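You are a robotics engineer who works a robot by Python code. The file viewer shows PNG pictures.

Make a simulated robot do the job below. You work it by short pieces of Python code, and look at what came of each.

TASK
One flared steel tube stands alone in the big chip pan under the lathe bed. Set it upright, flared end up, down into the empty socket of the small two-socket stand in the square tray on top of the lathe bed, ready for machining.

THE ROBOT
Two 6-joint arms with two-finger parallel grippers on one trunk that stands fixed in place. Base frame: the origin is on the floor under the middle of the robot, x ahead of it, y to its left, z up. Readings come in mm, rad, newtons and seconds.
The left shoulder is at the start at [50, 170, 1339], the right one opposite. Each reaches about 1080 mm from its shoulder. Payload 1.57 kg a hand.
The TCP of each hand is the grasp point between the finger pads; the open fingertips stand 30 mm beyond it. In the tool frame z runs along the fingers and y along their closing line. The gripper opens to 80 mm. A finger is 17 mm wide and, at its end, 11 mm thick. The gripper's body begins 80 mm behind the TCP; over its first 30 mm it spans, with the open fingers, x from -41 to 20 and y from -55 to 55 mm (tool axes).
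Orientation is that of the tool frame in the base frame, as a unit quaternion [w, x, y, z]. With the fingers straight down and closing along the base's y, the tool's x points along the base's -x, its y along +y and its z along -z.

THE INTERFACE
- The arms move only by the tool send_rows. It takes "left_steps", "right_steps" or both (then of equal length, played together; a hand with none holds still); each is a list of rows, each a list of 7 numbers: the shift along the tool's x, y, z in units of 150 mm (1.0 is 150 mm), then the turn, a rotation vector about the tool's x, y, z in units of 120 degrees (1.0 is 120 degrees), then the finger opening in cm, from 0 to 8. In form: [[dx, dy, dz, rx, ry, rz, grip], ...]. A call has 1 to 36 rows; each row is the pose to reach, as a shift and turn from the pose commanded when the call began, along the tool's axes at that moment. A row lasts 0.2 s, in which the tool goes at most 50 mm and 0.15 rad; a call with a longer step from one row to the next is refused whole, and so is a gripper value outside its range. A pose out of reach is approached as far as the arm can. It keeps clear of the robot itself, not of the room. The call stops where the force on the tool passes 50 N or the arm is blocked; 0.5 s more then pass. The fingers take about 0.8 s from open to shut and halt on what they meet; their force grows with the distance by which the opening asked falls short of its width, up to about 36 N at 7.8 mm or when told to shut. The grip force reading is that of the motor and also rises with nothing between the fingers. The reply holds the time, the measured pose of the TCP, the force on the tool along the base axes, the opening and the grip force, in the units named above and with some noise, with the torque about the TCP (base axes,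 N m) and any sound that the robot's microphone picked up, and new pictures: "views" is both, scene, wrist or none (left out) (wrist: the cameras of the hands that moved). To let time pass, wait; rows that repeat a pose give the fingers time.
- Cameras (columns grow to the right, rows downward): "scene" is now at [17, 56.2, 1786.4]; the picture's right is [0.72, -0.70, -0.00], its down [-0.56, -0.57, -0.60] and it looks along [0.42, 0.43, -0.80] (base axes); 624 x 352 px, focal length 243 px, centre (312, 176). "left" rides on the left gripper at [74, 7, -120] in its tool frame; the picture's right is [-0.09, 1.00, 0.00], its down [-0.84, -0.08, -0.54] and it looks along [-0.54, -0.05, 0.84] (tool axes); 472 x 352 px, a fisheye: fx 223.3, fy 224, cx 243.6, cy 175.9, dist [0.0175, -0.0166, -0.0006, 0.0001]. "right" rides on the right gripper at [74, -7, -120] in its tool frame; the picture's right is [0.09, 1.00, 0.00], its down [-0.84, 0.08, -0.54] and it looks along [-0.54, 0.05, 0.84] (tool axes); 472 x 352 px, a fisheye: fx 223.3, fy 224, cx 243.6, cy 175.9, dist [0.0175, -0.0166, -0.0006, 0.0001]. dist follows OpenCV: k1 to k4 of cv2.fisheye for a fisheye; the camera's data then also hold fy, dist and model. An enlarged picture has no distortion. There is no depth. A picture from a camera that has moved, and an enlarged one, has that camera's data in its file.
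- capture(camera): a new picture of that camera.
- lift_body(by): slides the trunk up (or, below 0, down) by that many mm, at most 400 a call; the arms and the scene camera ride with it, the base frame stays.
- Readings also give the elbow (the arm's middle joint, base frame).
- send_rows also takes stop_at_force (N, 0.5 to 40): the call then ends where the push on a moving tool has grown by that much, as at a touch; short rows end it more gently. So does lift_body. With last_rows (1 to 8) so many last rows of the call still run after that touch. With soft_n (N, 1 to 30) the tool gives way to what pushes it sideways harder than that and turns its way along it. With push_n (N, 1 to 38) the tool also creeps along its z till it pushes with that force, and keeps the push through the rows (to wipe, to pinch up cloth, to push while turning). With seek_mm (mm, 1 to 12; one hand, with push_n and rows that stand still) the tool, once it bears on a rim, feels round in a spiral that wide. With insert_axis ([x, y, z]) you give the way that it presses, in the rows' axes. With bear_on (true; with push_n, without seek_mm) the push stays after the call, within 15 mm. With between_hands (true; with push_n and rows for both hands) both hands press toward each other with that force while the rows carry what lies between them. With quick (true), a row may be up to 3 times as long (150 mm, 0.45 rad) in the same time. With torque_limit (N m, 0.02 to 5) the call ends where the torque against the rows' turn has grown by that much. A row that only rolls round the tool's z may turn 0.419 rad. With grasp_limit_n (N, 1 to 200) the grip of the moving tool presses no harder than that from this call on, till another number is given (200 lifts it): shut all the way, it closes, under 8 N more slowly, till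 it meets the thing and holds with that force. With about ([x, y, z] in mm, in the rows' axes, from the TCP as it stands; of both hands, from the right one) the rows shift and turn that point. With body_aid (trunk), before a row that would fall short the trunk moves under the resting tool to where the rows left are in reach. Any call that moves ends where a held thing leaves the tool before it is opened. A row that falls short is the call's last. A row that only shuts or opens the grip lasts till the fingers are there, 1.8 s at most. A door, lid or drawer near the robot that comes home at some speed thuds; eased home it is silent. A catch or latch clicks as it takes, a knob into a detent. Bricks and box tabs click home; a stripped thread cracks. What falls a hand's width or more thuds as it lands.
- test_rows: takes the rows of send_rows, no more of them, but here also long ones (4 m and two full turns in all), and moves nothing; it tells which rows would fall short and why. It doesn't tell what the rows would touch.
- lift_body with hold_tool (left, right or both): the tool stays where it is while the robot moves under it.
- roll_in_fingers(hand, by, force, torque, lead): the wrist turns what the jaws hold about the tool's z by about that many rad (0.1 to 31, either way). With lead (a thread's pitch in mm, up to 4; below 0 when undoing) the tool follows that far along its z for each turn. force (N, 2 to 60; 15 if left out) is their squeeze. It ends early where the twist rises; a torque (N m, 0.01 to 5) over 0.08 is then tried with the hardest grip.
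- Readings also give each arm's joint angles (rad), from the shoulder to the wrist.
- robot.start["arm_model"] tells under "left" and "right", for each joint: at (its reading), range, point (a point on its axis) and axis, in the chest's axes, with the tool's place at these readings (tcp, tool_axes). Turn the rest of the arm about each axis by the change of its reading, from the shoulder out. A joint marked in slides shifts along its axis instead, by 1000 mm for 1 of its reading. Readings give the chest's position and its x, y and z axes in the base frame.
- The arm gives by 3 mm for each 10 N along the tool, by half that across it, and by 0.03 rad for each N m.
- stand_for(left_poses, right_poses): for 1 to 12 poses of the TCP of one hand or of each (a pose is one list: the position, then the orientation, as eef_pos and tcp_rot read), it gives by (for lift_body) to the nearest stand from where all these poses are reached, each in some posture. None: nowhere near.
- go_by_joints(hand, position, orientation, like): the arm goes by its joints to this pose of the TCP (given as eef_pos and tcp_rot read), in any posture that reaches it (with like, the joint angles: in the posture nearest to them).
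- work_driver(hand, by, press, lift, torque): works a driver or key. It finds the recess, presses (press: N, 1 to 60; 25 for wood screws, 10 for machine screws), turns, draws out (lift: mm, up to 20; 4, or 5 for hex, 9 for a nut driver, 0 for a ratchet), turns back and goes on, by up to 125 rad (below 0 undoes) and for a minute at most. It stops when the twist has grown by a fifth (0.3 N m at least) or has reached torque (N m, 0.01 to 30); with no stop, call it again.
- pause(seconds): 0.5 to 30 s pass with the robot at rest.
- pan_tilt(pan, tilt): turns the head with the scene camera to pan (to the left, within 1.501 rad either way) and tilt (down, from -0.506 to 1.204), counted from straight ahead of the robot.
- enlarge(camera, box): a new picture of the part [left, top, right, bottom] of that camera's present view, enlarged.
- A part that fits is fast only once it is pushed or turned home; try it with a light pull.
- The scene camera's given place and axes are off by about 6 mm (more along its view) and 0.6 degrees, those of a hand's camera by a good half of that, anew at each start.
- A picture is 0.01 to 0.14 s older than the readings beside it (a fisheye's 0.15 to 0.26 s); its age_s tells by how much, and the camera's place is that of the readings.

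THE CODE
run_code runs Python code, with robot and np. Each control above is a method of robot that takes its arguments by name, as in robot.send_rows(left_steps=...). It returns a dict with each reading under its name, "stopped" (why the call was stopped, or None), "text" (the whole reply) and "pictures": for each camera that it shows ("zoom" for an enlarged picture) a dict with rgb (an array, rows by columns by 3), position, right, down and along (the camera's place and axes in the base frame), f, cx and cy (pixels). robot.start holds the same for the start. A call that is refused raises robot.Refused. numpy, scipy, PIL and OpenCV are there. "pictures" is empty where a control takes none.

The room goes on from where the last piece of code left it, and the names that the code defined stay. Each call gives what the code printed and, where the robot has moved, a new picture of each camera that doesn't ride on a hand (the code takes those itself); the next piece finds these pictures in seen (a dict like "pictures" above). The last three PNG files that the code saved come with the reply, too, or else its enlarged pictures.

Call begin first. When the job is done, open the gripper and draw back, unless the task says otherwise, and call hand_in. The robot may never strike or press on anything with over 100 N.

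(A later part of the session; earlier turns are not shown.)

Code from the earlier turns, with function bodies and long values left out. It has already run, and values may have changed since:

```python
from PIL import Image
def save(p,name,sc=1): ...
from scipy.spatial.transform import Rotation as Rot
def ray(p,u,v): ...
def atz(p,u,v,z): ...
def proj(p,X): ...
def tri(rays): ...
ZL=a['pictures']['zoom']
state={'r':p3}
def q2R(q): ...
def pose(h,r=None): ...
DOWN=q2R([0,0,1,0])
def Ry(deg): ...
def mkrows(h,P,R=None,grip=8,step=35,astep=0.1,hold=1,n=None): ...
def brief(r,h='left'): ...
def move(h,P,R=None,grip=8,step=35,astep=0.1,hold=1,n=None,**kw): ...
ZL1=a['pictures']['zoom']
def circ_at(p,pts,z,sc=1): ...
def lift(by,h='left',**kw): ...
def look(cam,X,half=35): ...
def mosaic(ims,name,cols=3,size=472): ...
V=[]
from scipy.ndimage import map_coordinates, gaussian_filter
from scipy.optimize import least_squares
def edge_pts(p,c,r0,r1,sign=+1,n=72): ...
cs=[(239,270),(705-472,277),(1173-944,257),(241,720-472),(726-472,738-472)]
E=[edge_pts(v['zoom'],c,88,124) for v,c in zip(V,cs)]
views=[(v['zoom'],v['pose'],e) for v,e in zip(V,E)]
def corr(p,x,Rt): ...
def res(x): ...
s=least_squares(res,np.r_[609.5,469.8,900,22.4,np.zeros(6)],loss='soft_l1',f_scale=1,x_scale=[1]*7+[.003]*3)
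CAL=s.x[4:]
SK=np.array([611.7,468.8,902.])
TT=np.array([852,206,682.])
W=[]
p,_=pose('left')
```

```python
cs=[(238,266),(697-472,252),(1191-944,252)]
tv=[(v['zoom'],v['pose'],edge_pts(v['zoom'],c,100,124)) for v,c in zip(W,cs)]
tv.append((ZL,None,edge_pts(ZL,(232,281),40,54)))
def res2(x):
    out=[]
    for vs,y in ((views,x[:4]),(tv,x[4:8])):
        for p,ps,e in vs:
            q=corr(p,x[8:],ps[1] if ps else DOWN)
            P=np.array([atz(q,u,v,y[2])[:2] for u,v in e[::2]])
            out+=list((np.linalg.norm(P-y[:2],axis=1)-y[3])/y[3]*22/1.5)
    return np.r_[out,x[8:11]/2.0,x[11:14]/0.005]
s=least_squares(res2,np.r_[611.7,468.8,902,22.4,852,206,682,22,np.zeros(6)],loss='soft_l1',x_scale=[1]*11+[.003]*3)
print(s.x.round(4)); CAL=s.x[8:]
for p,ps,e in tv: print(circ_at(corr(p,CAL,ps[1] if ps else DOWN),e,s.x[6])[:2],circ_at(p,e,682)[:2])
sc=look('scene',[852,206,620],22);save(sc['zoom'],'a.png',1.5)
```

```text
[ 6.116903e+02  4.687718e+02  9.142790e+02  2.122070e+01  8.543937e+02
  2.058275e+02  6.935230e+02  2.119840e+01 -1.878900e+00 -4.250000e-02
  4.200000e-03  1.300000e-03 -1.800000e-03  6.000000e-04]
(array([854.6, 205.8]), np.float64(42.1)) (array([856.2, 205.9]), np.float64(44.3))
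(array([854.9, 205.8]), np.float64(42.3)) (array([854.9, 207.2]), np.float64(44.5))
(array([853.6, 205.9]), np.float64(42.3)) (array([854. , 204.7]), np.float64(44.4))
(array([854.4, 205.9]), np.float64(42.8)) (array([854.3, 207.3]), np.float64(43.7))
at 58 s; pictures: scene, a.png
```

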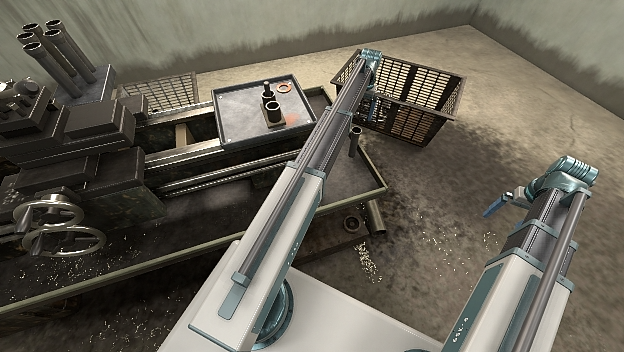

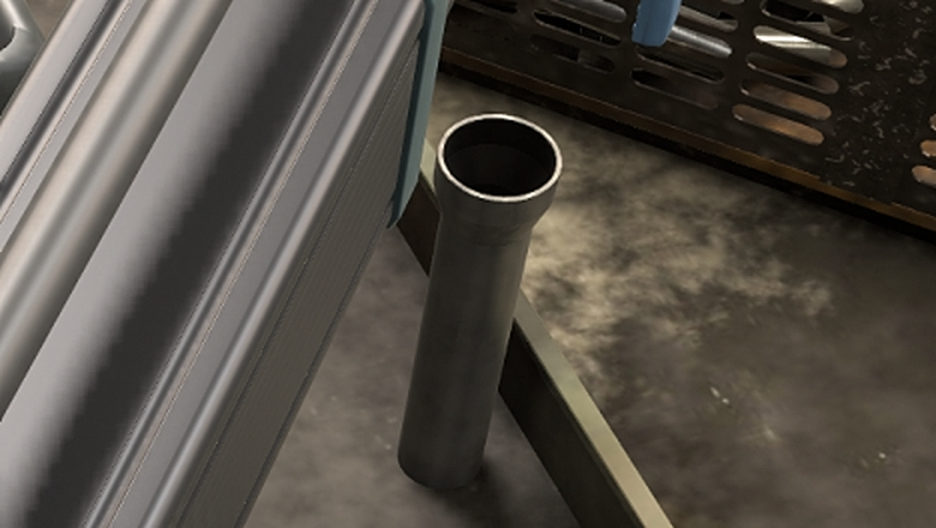

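```python
p,_=pose('left');move('left',[854.4,205.8,p[2]],Ry(0),hold=2)
lift(-65,stop_at_force=5)
w=look('left',[854.4,205.8,686],50);save(w['zoom'],'a.png',1.5);save(w['full'],'l.png',2)
c=proj(w['zoom'],[856,205.8,686])[0];print(c)
e=edge_pts(w['zoom'],c,95,140)
for z in (678,682,686,690,694):
    print(z,circ_at(w['zoom'],e,z)[:2],circ_at(tv[0][0],tv[0][2],z)[:2],circ_at(tv[3][0],tv[3][2],z)[:2])
```

```text
t 58.9 stop None left [855.6 206.7 796.7] rot [-0.11  0.11  0.23] F [0.0, 0.5, -0.2] M [-0.01, 0.02, 0.01] gap 80.0 gf 0.1 chest [1.1, -1.0, 1017.9]
t 63.4 stop None left [856.  205.8 732.3] rot [-0.11  0.11  0.23] F [-0.6, 0.4, -0.7] M [0.01, 0.01, -0.03] gap 80.0 gf 0.1 chest [0.9, -0.5, 952.7]
[240.75463985 257.27489683]
678 (array([859.4, 205.3]), np.float64(45.9)) (array([857.5, 205.7]), np.float64(45.0)) (array([855.2, 207.5]), np.float64(44.0))
682 (array([857.6, 205.4]), np.float64(44.9)) (array([856.2, 205.9]), np.float64(44.3)) (array([854.3, 207.3]), np.float64(43.7))
686 (array([855.9, 205.6]), np.float64(43.8)) (array([854.8, 206. ]), np.float64(43.5)) (array([853.3, 207.1]), np.float64(43.4))
690 (array([854.1, 205.7]), np.float64(42.8)) (array([853.5, 206.1]), np.float64(42.8)) (array([852.4, 206.9]), np.float64(43.1))
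694 (array([852.4, 205.9]), np.float64(41.7)) (array([852.1, 206.2]), np.float64(42.0)) (array([851.4, 206.7]), np.float64(42.8))
at 64 s; pictures: scene, a.png, l.png
```

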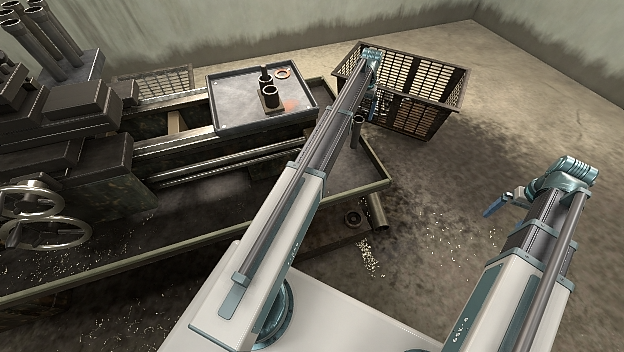

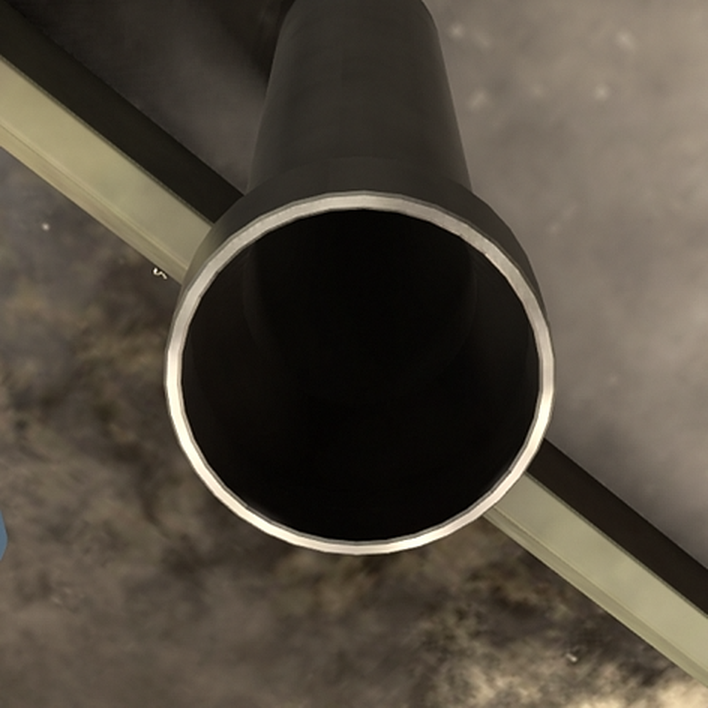

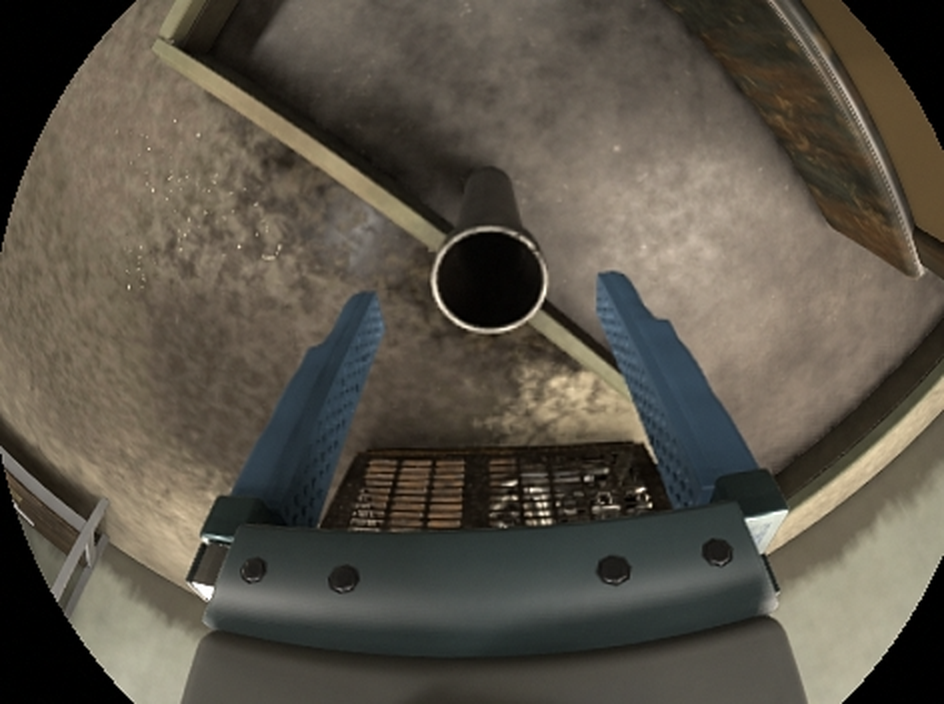

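```python
p,R=pose('left');move('left',[854.4,205.8,p[2]],R,hold=2)
p,R=pose('left')
lift(679-p[2],stop_at_force=3)
w=look('left',[854.4,205.8,686],80);save(w['zoom'],'a.png',1.5);save(w['full'],'l.png',2)
brief(state['r'])
sc=look('scene',[852,206,650],28);save(sc['zoom'],'s.png',1.5)
```

```text
t 64.7 stop None left [851.9 205.3 731.8] rot [-0.11  0.    0.23] F [0.1, 0.3, -0.1] M [-0.03, 0.0, -0.03] gap 80.0 gf 0.1 chest [0.9, -0.5, 952.8]
t 68.5 stop None left [853.7 204.6 679.6] rot [-0.11  0.11  0.23] F [0.2, 0.6, -0.2] M [0.01, -0.03, 0.02] gap 80.0 gf 0.1 chest [2.6, 0.1, 900.1]
t 69.0 stop None left [853.7 204.4 679.6] rot [-0.11  0.11  0.23] F [0.9, -0.7, 0.9] M [0.02, 0.03, -0.02] gap 80.0 gf 0.1 chest [2.6, 0.1, 900.1]
at 70 s; pictures: scene, a.png, l.png, s.png
```

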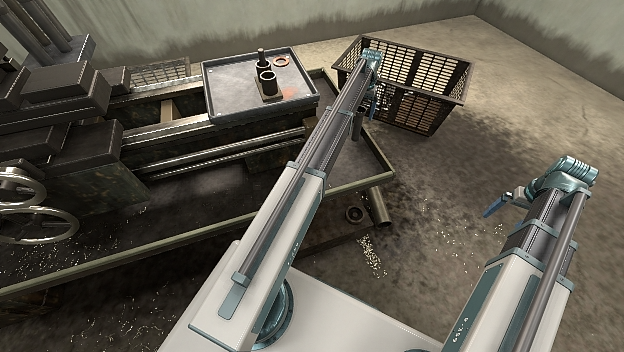

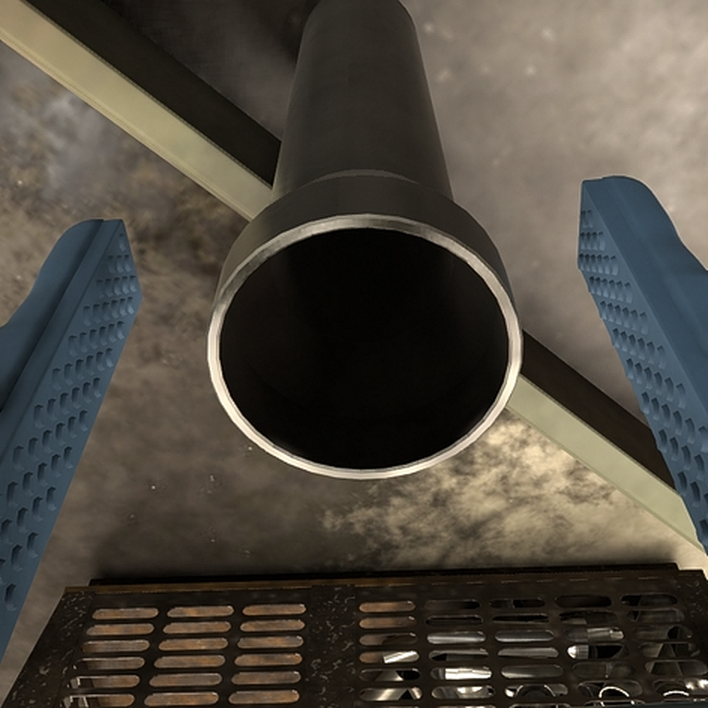

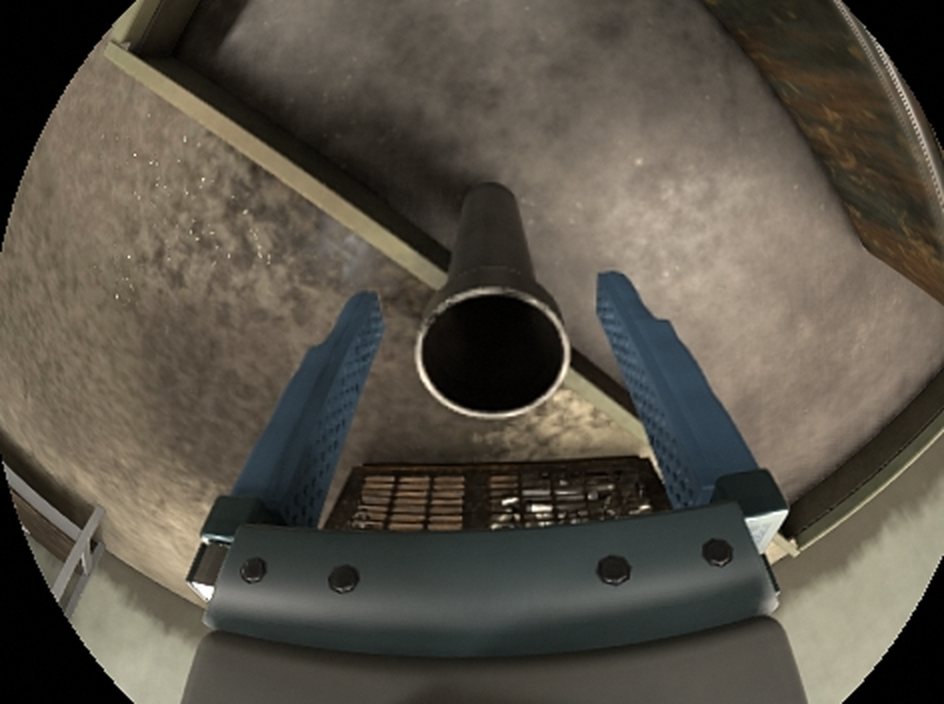

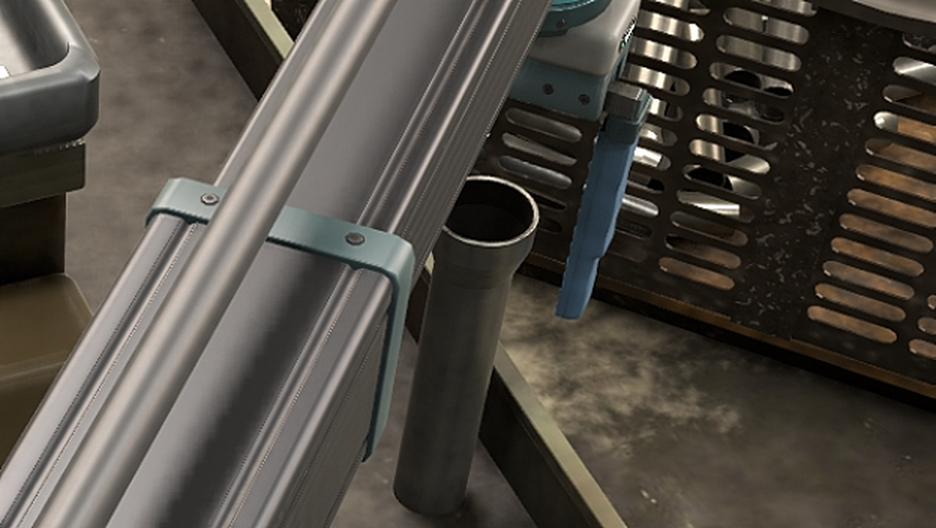

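```python
def rim_tool(w,c0,r0,r1,D=43.2):
    e=edge_pts(w['zoom'],c0,r0,r1); p,R=w['pose']
    zs=np.arange(p[2]-20,p[2]+30,0.5)
    best=min(zs,key=lambda z:abs(circ_at(w['zoom'],e,z)[1]-D))
    c,d,rs=circ_at(w['zoom'],e,best)
    X=np.r_[c,best]; return X,R.inv().apply(X-p).round(1),np.abs(rs).max()
wpre=w
print(rim_tool(w,(365/1.5,348/1.5),70,104))
rows=[[0,0,0,0,0,0,g] for g in (7,6.2,5.6,5.2,4.9,4.6,4.3,4.0,3.5,3.0,3.0,3.0,3.0)]
r=robot.send_rows(left_steps=rows);state['r']=r;brief(r)
r=robot.send_rows(left_steps=[[0,0,0,0,0,0,0]]*2);state['r']=r;brief(r)
w=look('left',[854.4,205.8,686],80);save(w['zoom'],'a.png',1.5)
brief(state['r'])
print(rim_tool(w,(365/1.5,348/1.5),70,104))
sc=look('scene',[852,206,650],28);save(sc['zoom'],'s.png',1.5)
```

```text
(array([854.6, 207. , 686.6]), array([-0.9,  2.6, -7. ]), np.float64(0.34))
t 72.9 stop None left [853.5 205.1 679.6] rot [-0.34 -0.11  0.23] F [0.3, -0.3, -0.3] M [-0.1, 0.0, 0.01] gap 46.9 gf 35.3 chest [2.6, 0.1, 900.1]
t 73.5 stop None left [853.5 205.1 679.6] rot [-0.34 -0.11  0.23] F [0.0, -0.9, -0.4] M [-0.13, -0.01, -0.02] gap 46.9 gf 35.9 chest [2.6, 0.1, 900.1]
t 74.0 stop None left [853.5 205.1 679.6] rot [-0.34 -0.11  0.23] F [-0.9, -0.4, -0.4] M [-0.11, 0.04, 0.01] gap 46.9 gf 35.0 chest [2.6, 0.1, 900.1]
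(array([856. , 205.7, 687.6]), array([-2.5,  0.5, -8. ]), np.float64(1.26))
at 75 s; pictures: scene, a.png, s.png
```

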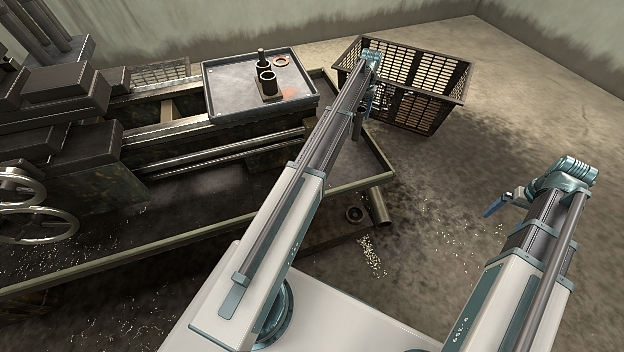

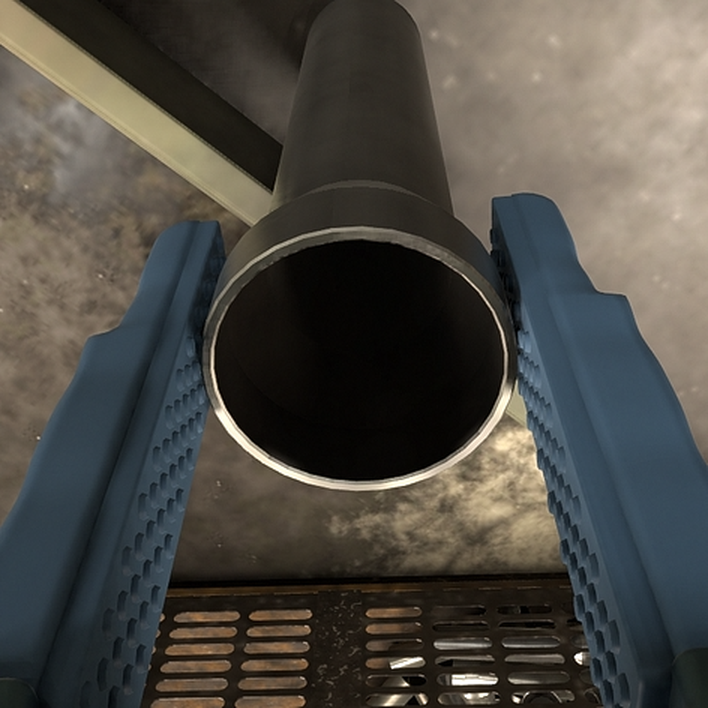

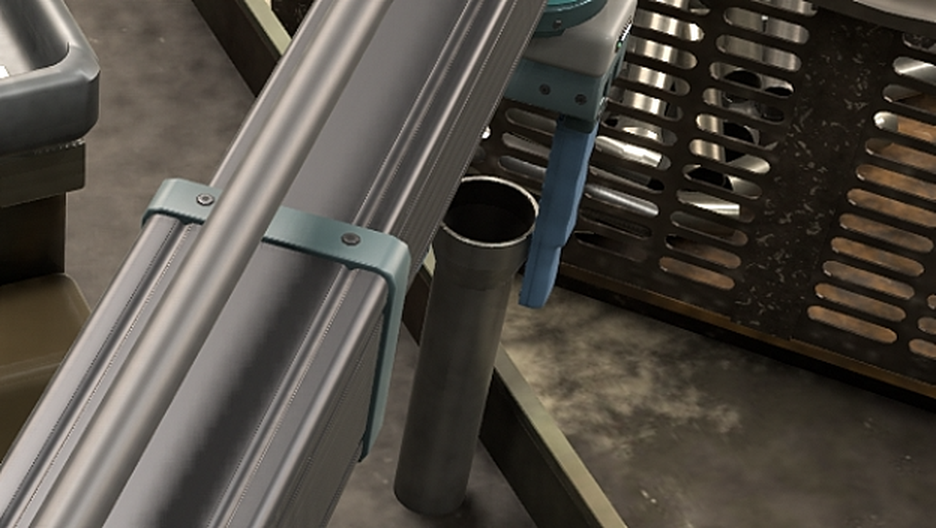

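```python
lift(30)
r=robot.pause(seconds=1);state['r']=r;brief(r)
assert r['left_finger_gap']>44 and r['left_wrist_force'][2]<-1
lift(220);lift(200)
r=robot.pause(seconds=1);state['r']=r;brief(r)
p,R=pose('left')
w=look('left',p+[0,0,-20],80);save(w['zoom'],'a.png',1.5)
sc=look('scene',p+[0,0,-80],40);save(sc['zoom'],'s.png',1.5)
```

```text
t 75.6 stop None left [854.1 204.7 708.9] rot [-0.23 -0.11  0.23] F [0.5, 0.1, -2.7] M [0.02, 0.01, 0.01] gap 46.9 gf 35.8 chest [2.4, -0.2, 930.5]
t 76.6 stop None left [854.  204.3 708.9] rot [-0.23 -0.11  0.23] F [0.1, 0.1, -3.4] M [-0.03, -0.03, 0.01] gap 46.9 gf 35.5 chest [2.4, -0.2, 930.5]
t 79.6 stop None left [852.6 205.2 927.7] rot [-0.23 -0.11  0.23] F [-0.3, 0.2, -4.4] M [0.02, -0.01, -0.02] gap 46.9 gf 35.5 chest [1.8, -0.5, 1149.4]
t 82.4 stop None left [ 853.5  204.6 1128.8] rot [-0.23 -0.11  0.23] F [-0.2, -0.6, -3.1] M [-0.02, -0.01, -0.01] gap 46.9 gf 35.5 chest [2.6, -1.1, 1350.2]
t 83.4 stop None left [ 853.5  204.3 1128.9] rot [-0.23 -0.11  0.23] F [-0.3, -0.3, -3.1] M [0.03, -0.01, 0.0] gap 46.9 gf 35.2 chest [2.5, -1.1, 1350.3]
at 84 s; pictures: scene, a.png, s.png
```

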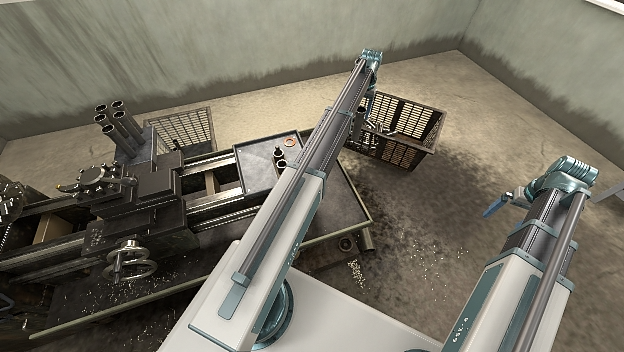

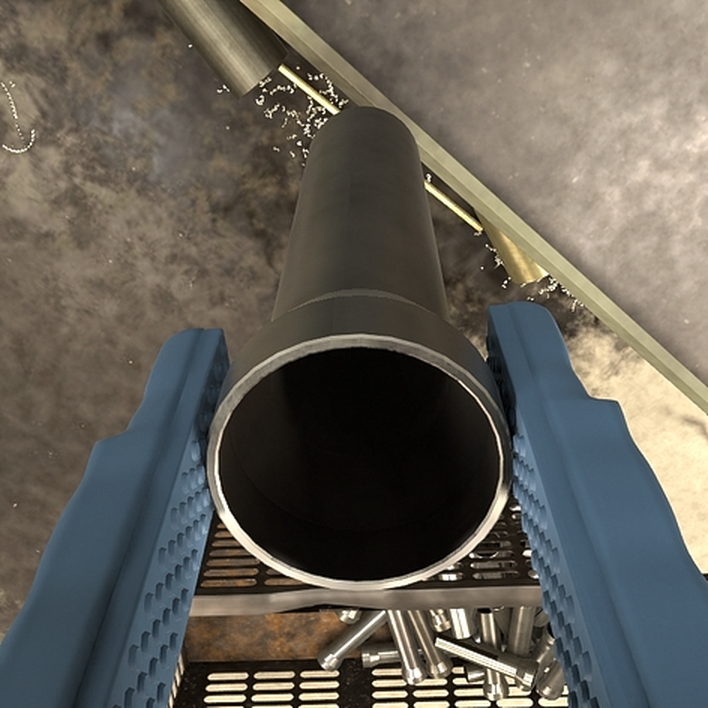

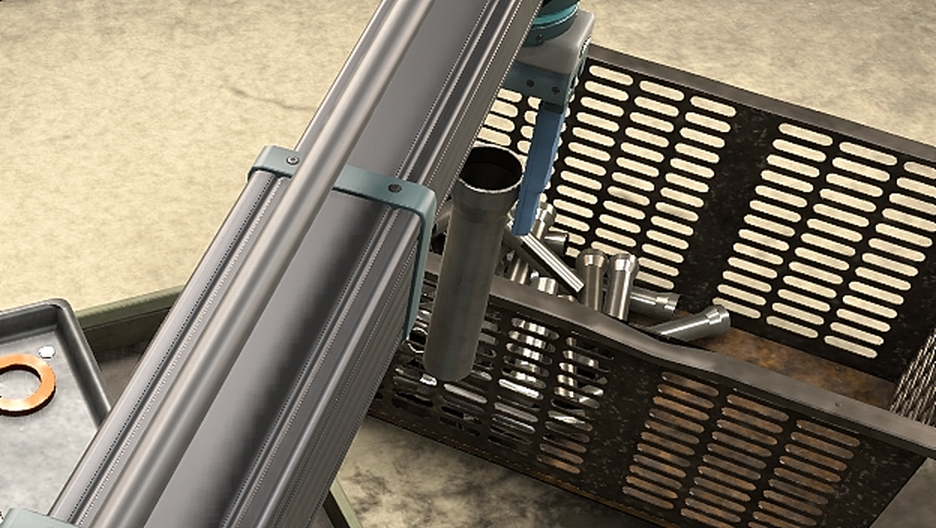

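```python
p,R=pose('left')
move('left',[700,380,p[2]],Ry(0),grip=0,step=20)
p,R=pose('left')
wb=look('left',p+[0,0,-165],25);save(wb['zoom'],'a.png',2)
sc=look('scene',p+[0,0,-110],40);save(sc['zoom'],'s.png',1.5)
rr=look('right',p+[0,0,-110],50);save(rr['zoom'],'r.png',1.5)
```

```text
t 87.2 stop None left [ 700.7  383.5 1130. ] rot [ 0.    0.   -0.23] F [0.2, 0.5, -3.2] M [0.01, -0.01, -0.01] gap 46.9 gf 35.8 chest [0.9, 1.3, 1350.4]
at 89 s; pictures: scene, a.png, s.png, r.png
```

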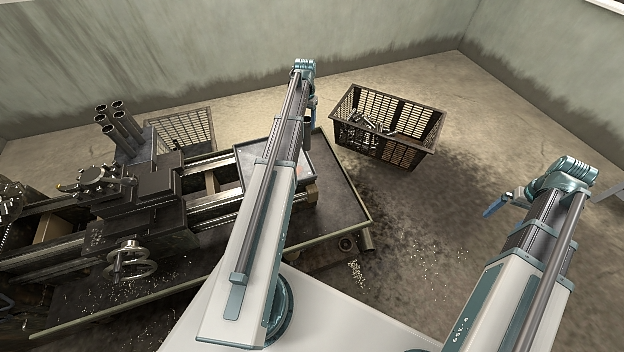

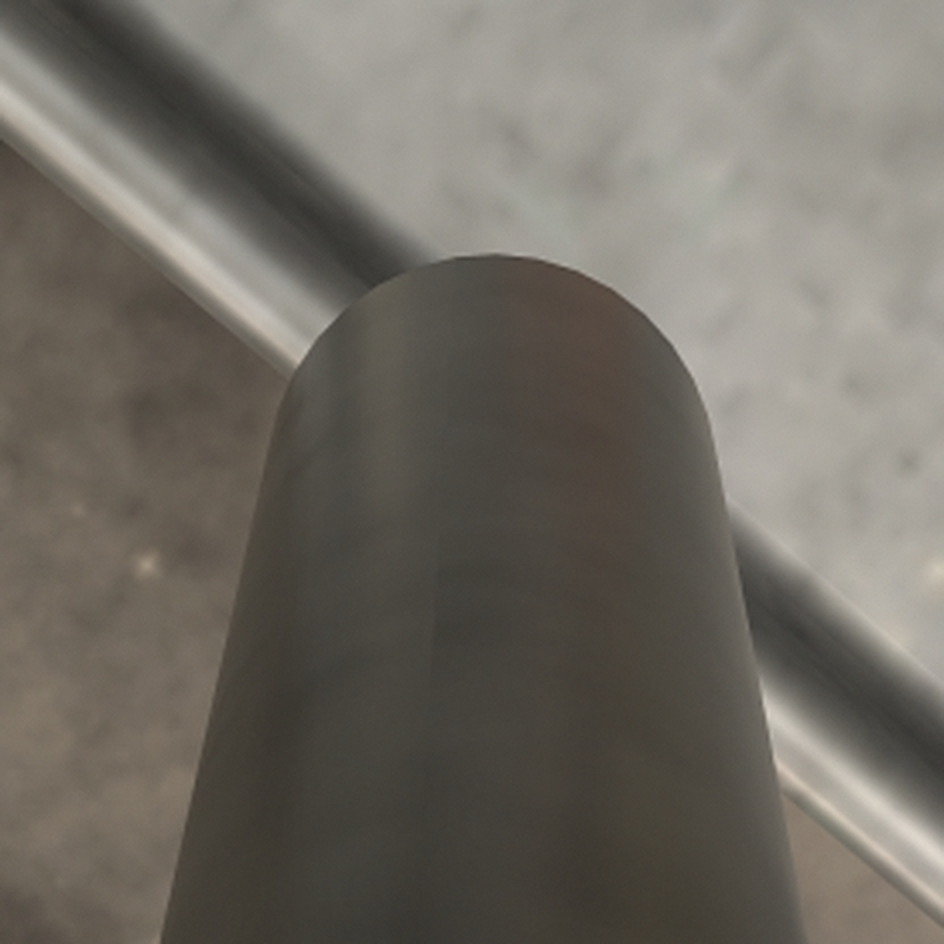

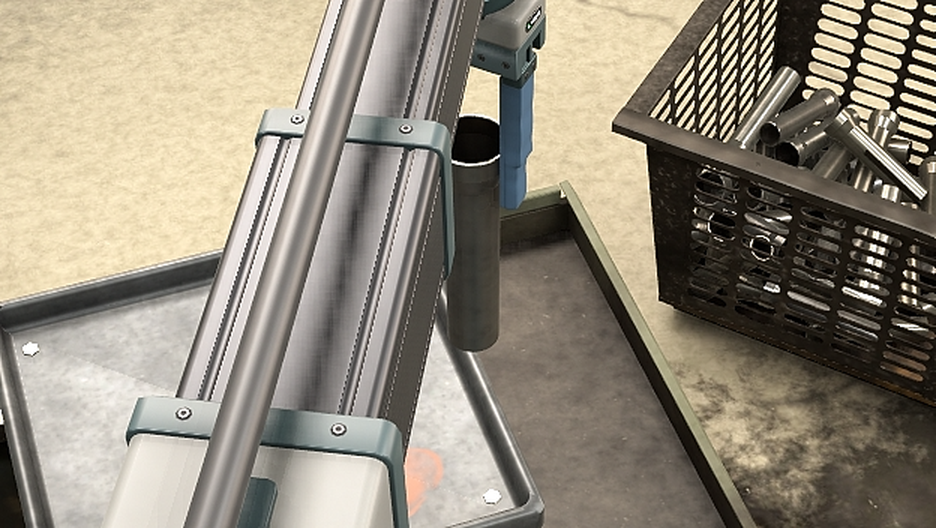

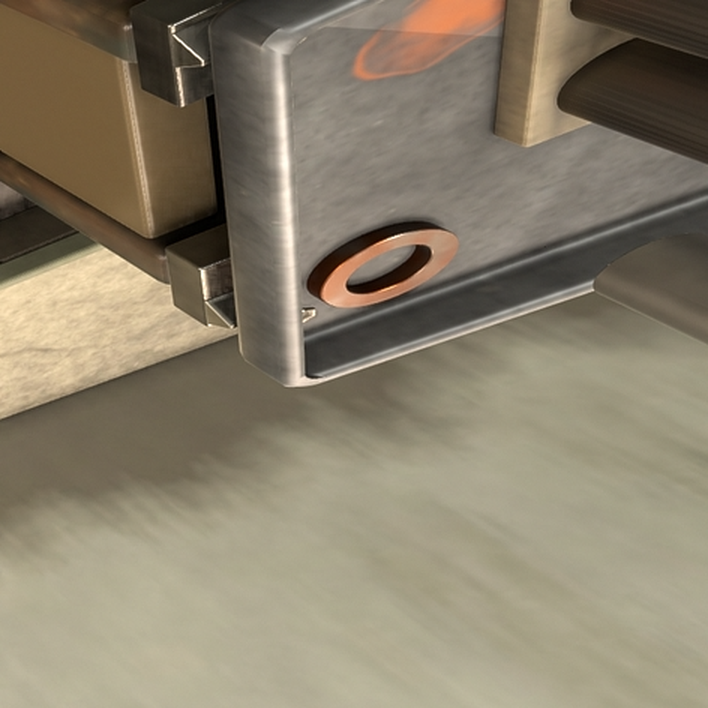

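```python
p,R=wb['pose']
arc=[(300,362),(330,324),(380,286),(440,260),(495,254),(560,264),(620,294),(670,339),(700,390)]
for dz in (165,170,175,180,185):
    c,d,rs=circ_at(wb['zoom'],arc,p[2]-dz,2); print(dz,(c-p[:2]).round(1),d,np.abs(rs).max())
pr,Rr=pose('right')
print(robot.test_rows(right_steps=mkrows('right',[640,0,pr[2]],Ry(35)))['text'])
move('right',[640,0,pr[2]],Ry(35))
p,R=pose('left')
rr=look('right',p+[0,0,-90],65);save(rr['zoom'],'r.png',2);save(rr['full'],'rf.png',2)
```

```text
165 [-1.3  0.4] 35.9 0.08
170 [0.  0.3] 36.6 0.08
175 [1.3 0.2] 37.2 0.08
180 [2.6 0.1] 37.9 0.08
185 [3.8 0. ] 38.5 0.08
every row is in reach
t 91.5 stop None right [ 6.4120e+02 -8.0000e-01  1.1303e+03] rot [ 0.    0.12 35.02] F [0.9, -0.4, -0.8] M [0.02, -0.03, 0.0] gap 80.1 gf 0.0 chest [1.2, 1.7, 1350.9]
at 92 s; pictures: scene, r.png, rf.png
```

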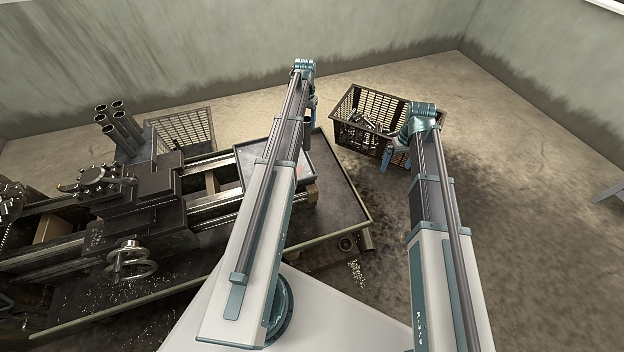

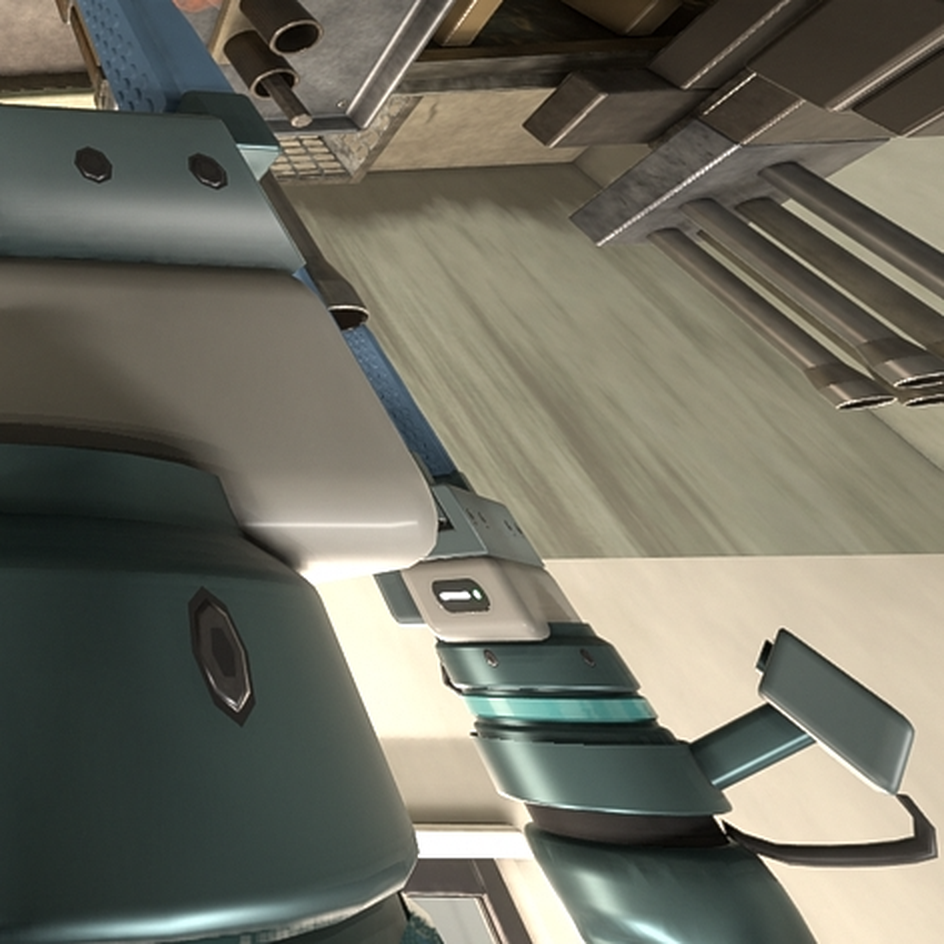

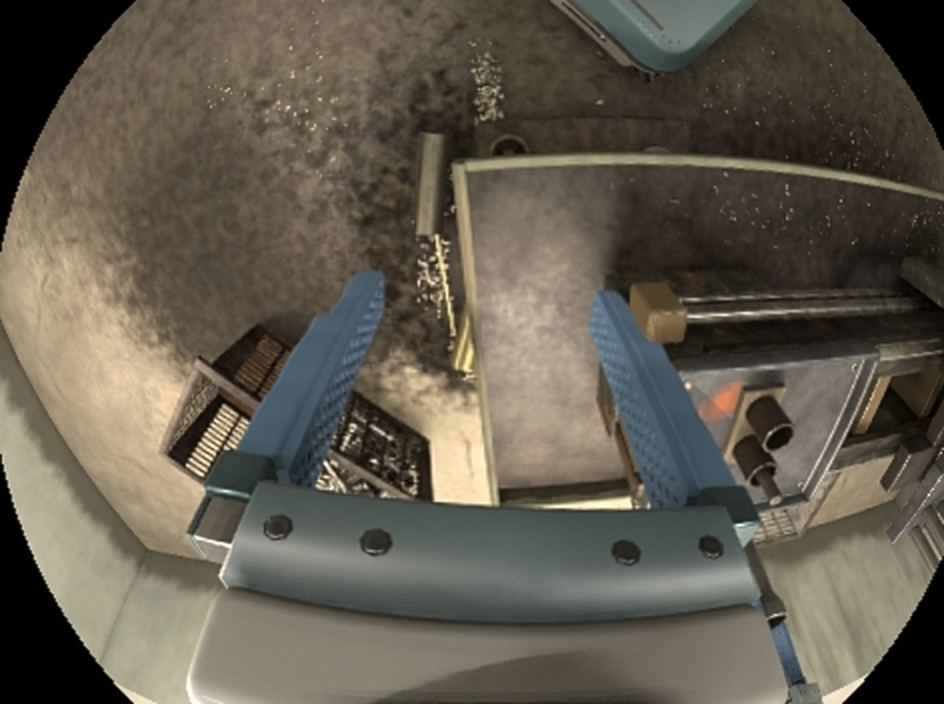

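```python
pr,Rr=pose('right'); move('right',[650,20,pr[2]],Ry(25))
p,R=pose('left')
move('left',[611.5,468.8,p[2]],Ry(0),grip=0,step=15,hold=2)
def shift(h,d,grip,n=2,hold=2,**kw):
    p,R=pose(h); return move(h,p+np.array(d,float),R,grip=grip,n=n,hold=hold,**kw)
lift(-25,stop_at_force=3)
p,R=pose('left')
wb=look('left',[612,469,915],32);save(wb['zoom'],'a.png',2)
rr=look('right',[612,469,925],28);save(rr['zoom'],'r.png',2)
brief(state['r'])
```

```text
t 92.8 stop None right [ 649.8   21.9 1130. ] rot [-0.35 -0.35 25.18] F [-0.1, -0.1, -0.6] M [0.0, -0.01, -0.02] gap 80.1 gf 0.0 chest [2.1, 1.2, 1351.4]
t 95.4 stop None left [ 610.8  466.9 1129.4] rot [ 0.    0.   -0.23] F [0.1, 0.1, -3.1] M [0.03, 0.01, -0.02] gap 46.9 gf 35.8 chest [1.8, 1.3, 1351.5]
t 97.4 stop None left [ 610.9  466.4 1104.3] rot [ 0.    0.   -0.23] F [0.0, 0.3, -3.2] M [0.01, 0.01, 0.0] gap 46.9 gf 35.4 chest [2.0, 2.5, 1326.0]
t 98.4 stop None left [ 612.5  466.2 1104.7] rot [ 0.    0.   -0.23] F [0.0, -0.8, -2.5] M [0.02, -0.03, -0.02] gap 46.9 gf 36.1 chest [2.0, 2.5, 1326.1]
at 98 s; pictures: scene, a.png, r.png
```

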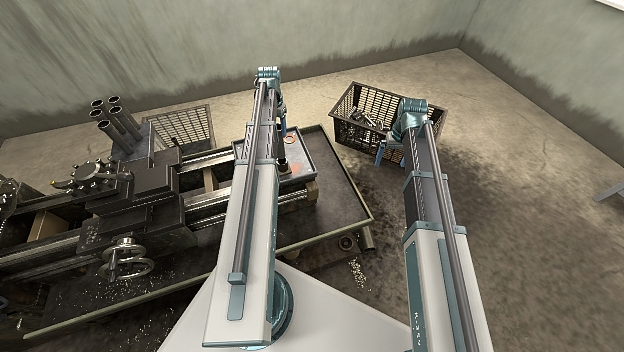

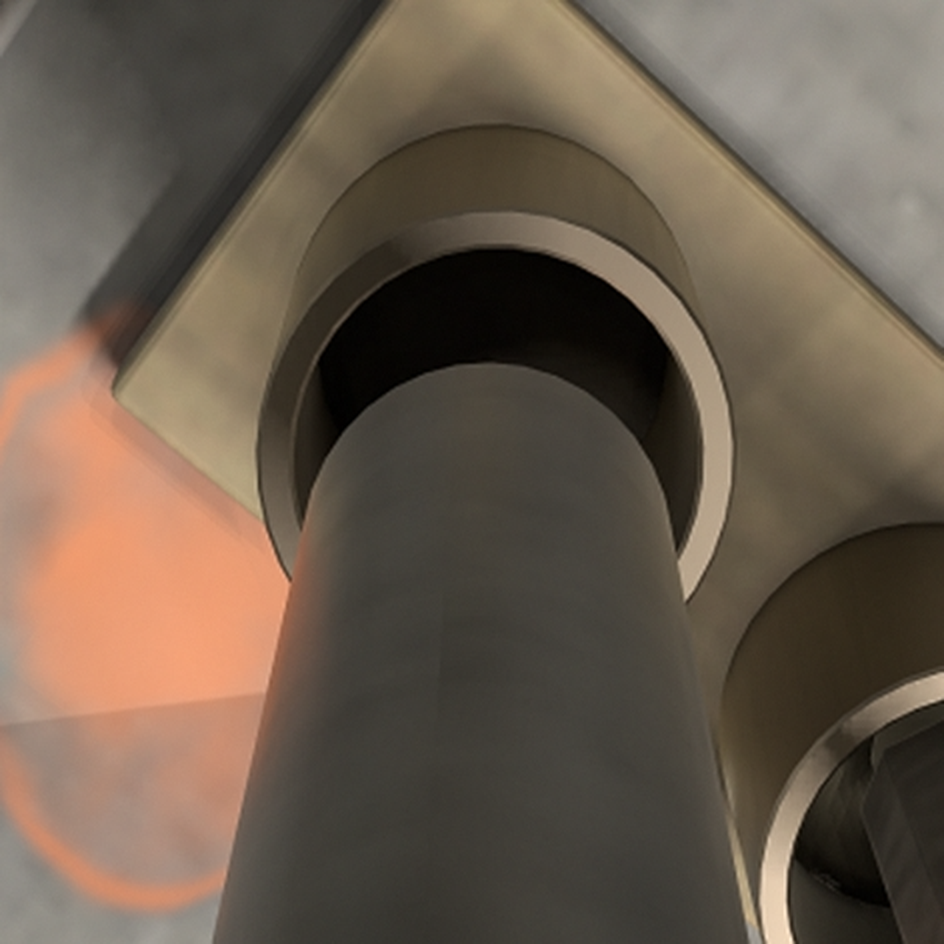

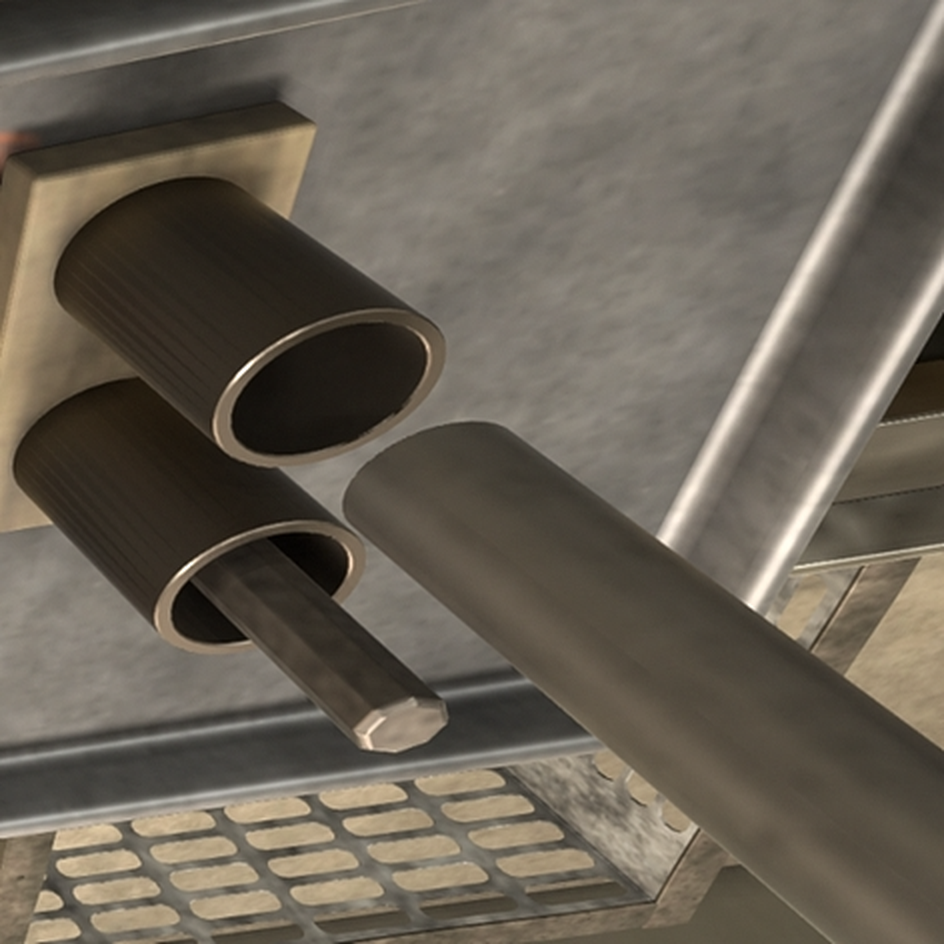

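```python
def fitc(obs,x0):
    def f(x):
        o=[]
        for p,pts,sc,k in obs:
            P=np.array([atz(p,(u+.5)/sc-.5,(v+.5)/sc-.5,x[2])[:2] for u,v in pts])
            o+=list((np.linalg.norm(P-x[:2],axis=1)-x[3])/x[3]*20)
        return o
    s=least_squares(f,x0);return s.x.round(1),np.abs(s.fun).max().round(2)
sockL=[(258,450),(275,365),(330,281),(410,227),(497,211),(590,231),(670,290),(720,370),(735,450),(722,535)]
sockR=[(213,428),(240,370),(300,328),(375,308),(425,317),(445,347),(425,395),(370,440),(290,465),(235,457)]
tubL=[(313,487),(345,429),(400,383),(445,367),(490,362),(545,371),(600,402),(640,447),(660,490)]
tubR=[(343,503),(352,478),(385,448),(425,428),(470,421),(500,425)]
print(fitc([(wb['zoom'],sockL,2,0),(rr['zoom'],sockR,2,0)],[612,469,902,26]))
print(fitc([(wb['zoom'],tubL,2,0),(rr['zoom'],tubR,2,0)],[612,469,935,19]))
```

```text
(array([611.6, 470.7, 903.3,  25.6]), np.float64(0.55))
(array([613. , 469.3, 935.4,  18.7]), np.float64(1.21))
at 98 s; pictures: none, as the robot has not moved
```

```python
shift('left',[-0.6,1.3,0],0)
lift(-25,stop_at_force=3)
wb=look('left',[612,469,905],32);save(wb['zoom'],'a.png',2)
rr=look('right',[612,469,905],28);save(rr['zoom'],'r.png',2)
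brief(state['r'])
```

```text
t 99.9 stop None left [ 610.8  467.  1105.2] rot [ 0.    0.   -0.23] F [-0.3, -0.6, -2.2] M [0.03, 0.02, 0.0] gap 46.9 gf 35.6 chest [2.0, 2.4, 1326.1]
t 102.2 stop None left [ 609.3  466.1 1078.1] rot [ 0.    0.   -0.23] F [-0.7, 0.5, -3.6] M [0.01, 0.0, 0.0] gap 46.9 gf 35.4 chest [3.4, 0.4, 1300.8]
t 103.2 stop None left [ 609.4  466.  1078.2] rot [ 0.    0.   -0.23] F [0.7, 0.3, -2.5] M [-0.01, 0.0, -0.02] gap 46.9 gf 35.5 chest [3.4, 0.4, 1300.9]
at 103 s; pictures: scene, a.png, r.png
```

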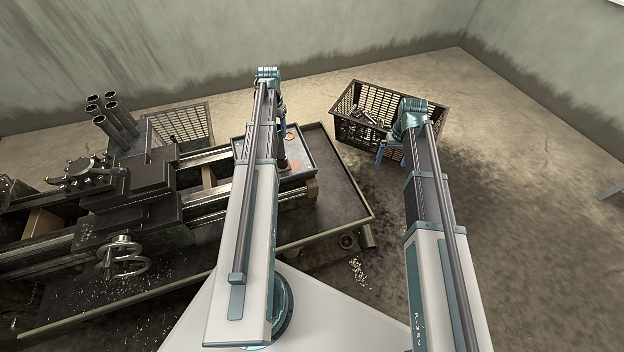

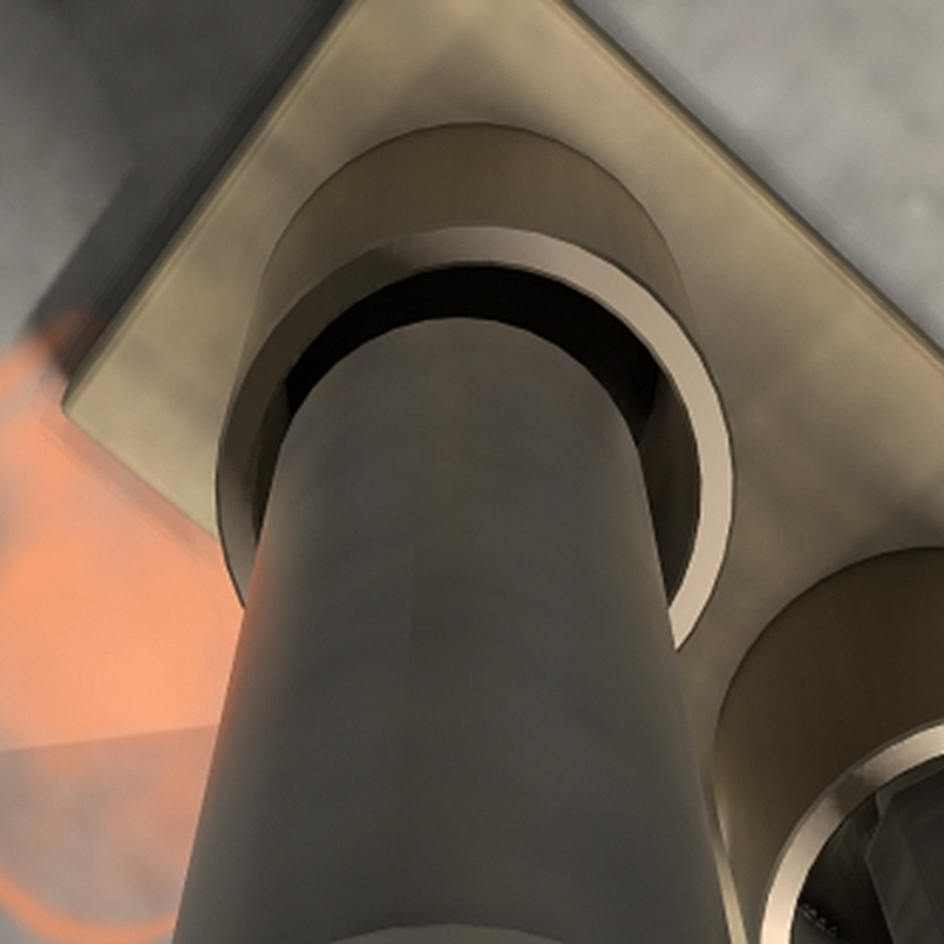

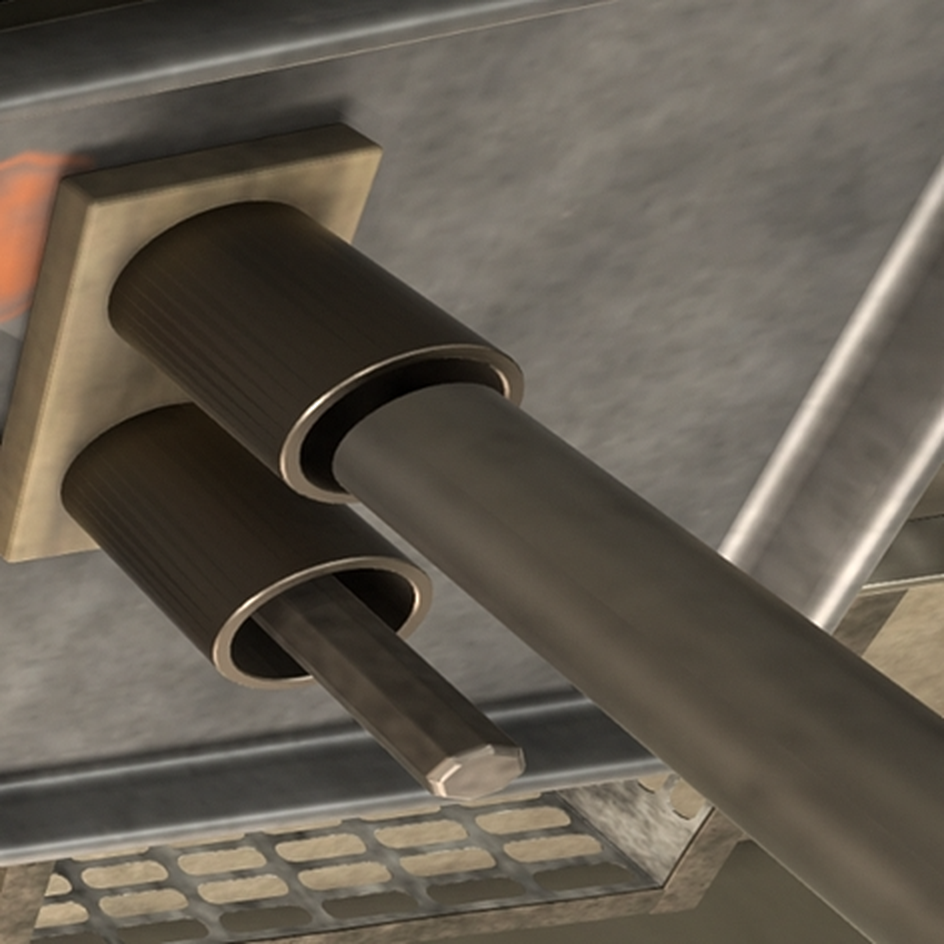

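```python
shift('left',[0.4,2.2,0],0)
r=robot.pause(seconds=0.5);state['r']=r;brief(r)
r=lift(-20,stop_at_force=3)
wb=look('left',[612,469,905],32);save(wb['zoom'],'a.png',2)
rr=look('right',[612,469,905],28);save(rr['zoom'],'r.png',2)
brief(state['r'])
```

```text
t 104.1 stop None left [ 610.6  469.  1079.7] rot [ 0.    0.   -0.23] F [-0.1, -0.4, -2.5] M [-0.02, 0.01, 0.02] gap 46.9 gf 35.9 chest [3.4, 0.4, 1300.9]
t 104.6 stop None left [ 610.6  468.9 1079.7] rot [ 0.    0.   -0.23] F [0.1, -0.2, -3.0] M [-0.01, 0.02, 0.01] gap 46.9 gf 35.6 chest [3.4, 0.4, 1300.9]
t 106.6 stop None left [ 608.8  468.3 1059. ] rot [ 0.    0.   -0.23] F [0.0, -0.7, -2.9] M [-0.03, -0.02, 0.01] gap 46.9 gf 36.3 chest [2.1, 0.4, 1280.3]
t 107.6 stop None left [ 608.8  468.3 1059. ] rot [ 0.    0.   -0.23] F [0.4, -0.6, -2.4] M [-0.02, 0.02, 0.0] gap 46.9 gf 35.7 chest [2.1, 0.4, 1280.3]
at 108 s; pictures: scene, a.png, r.png
```

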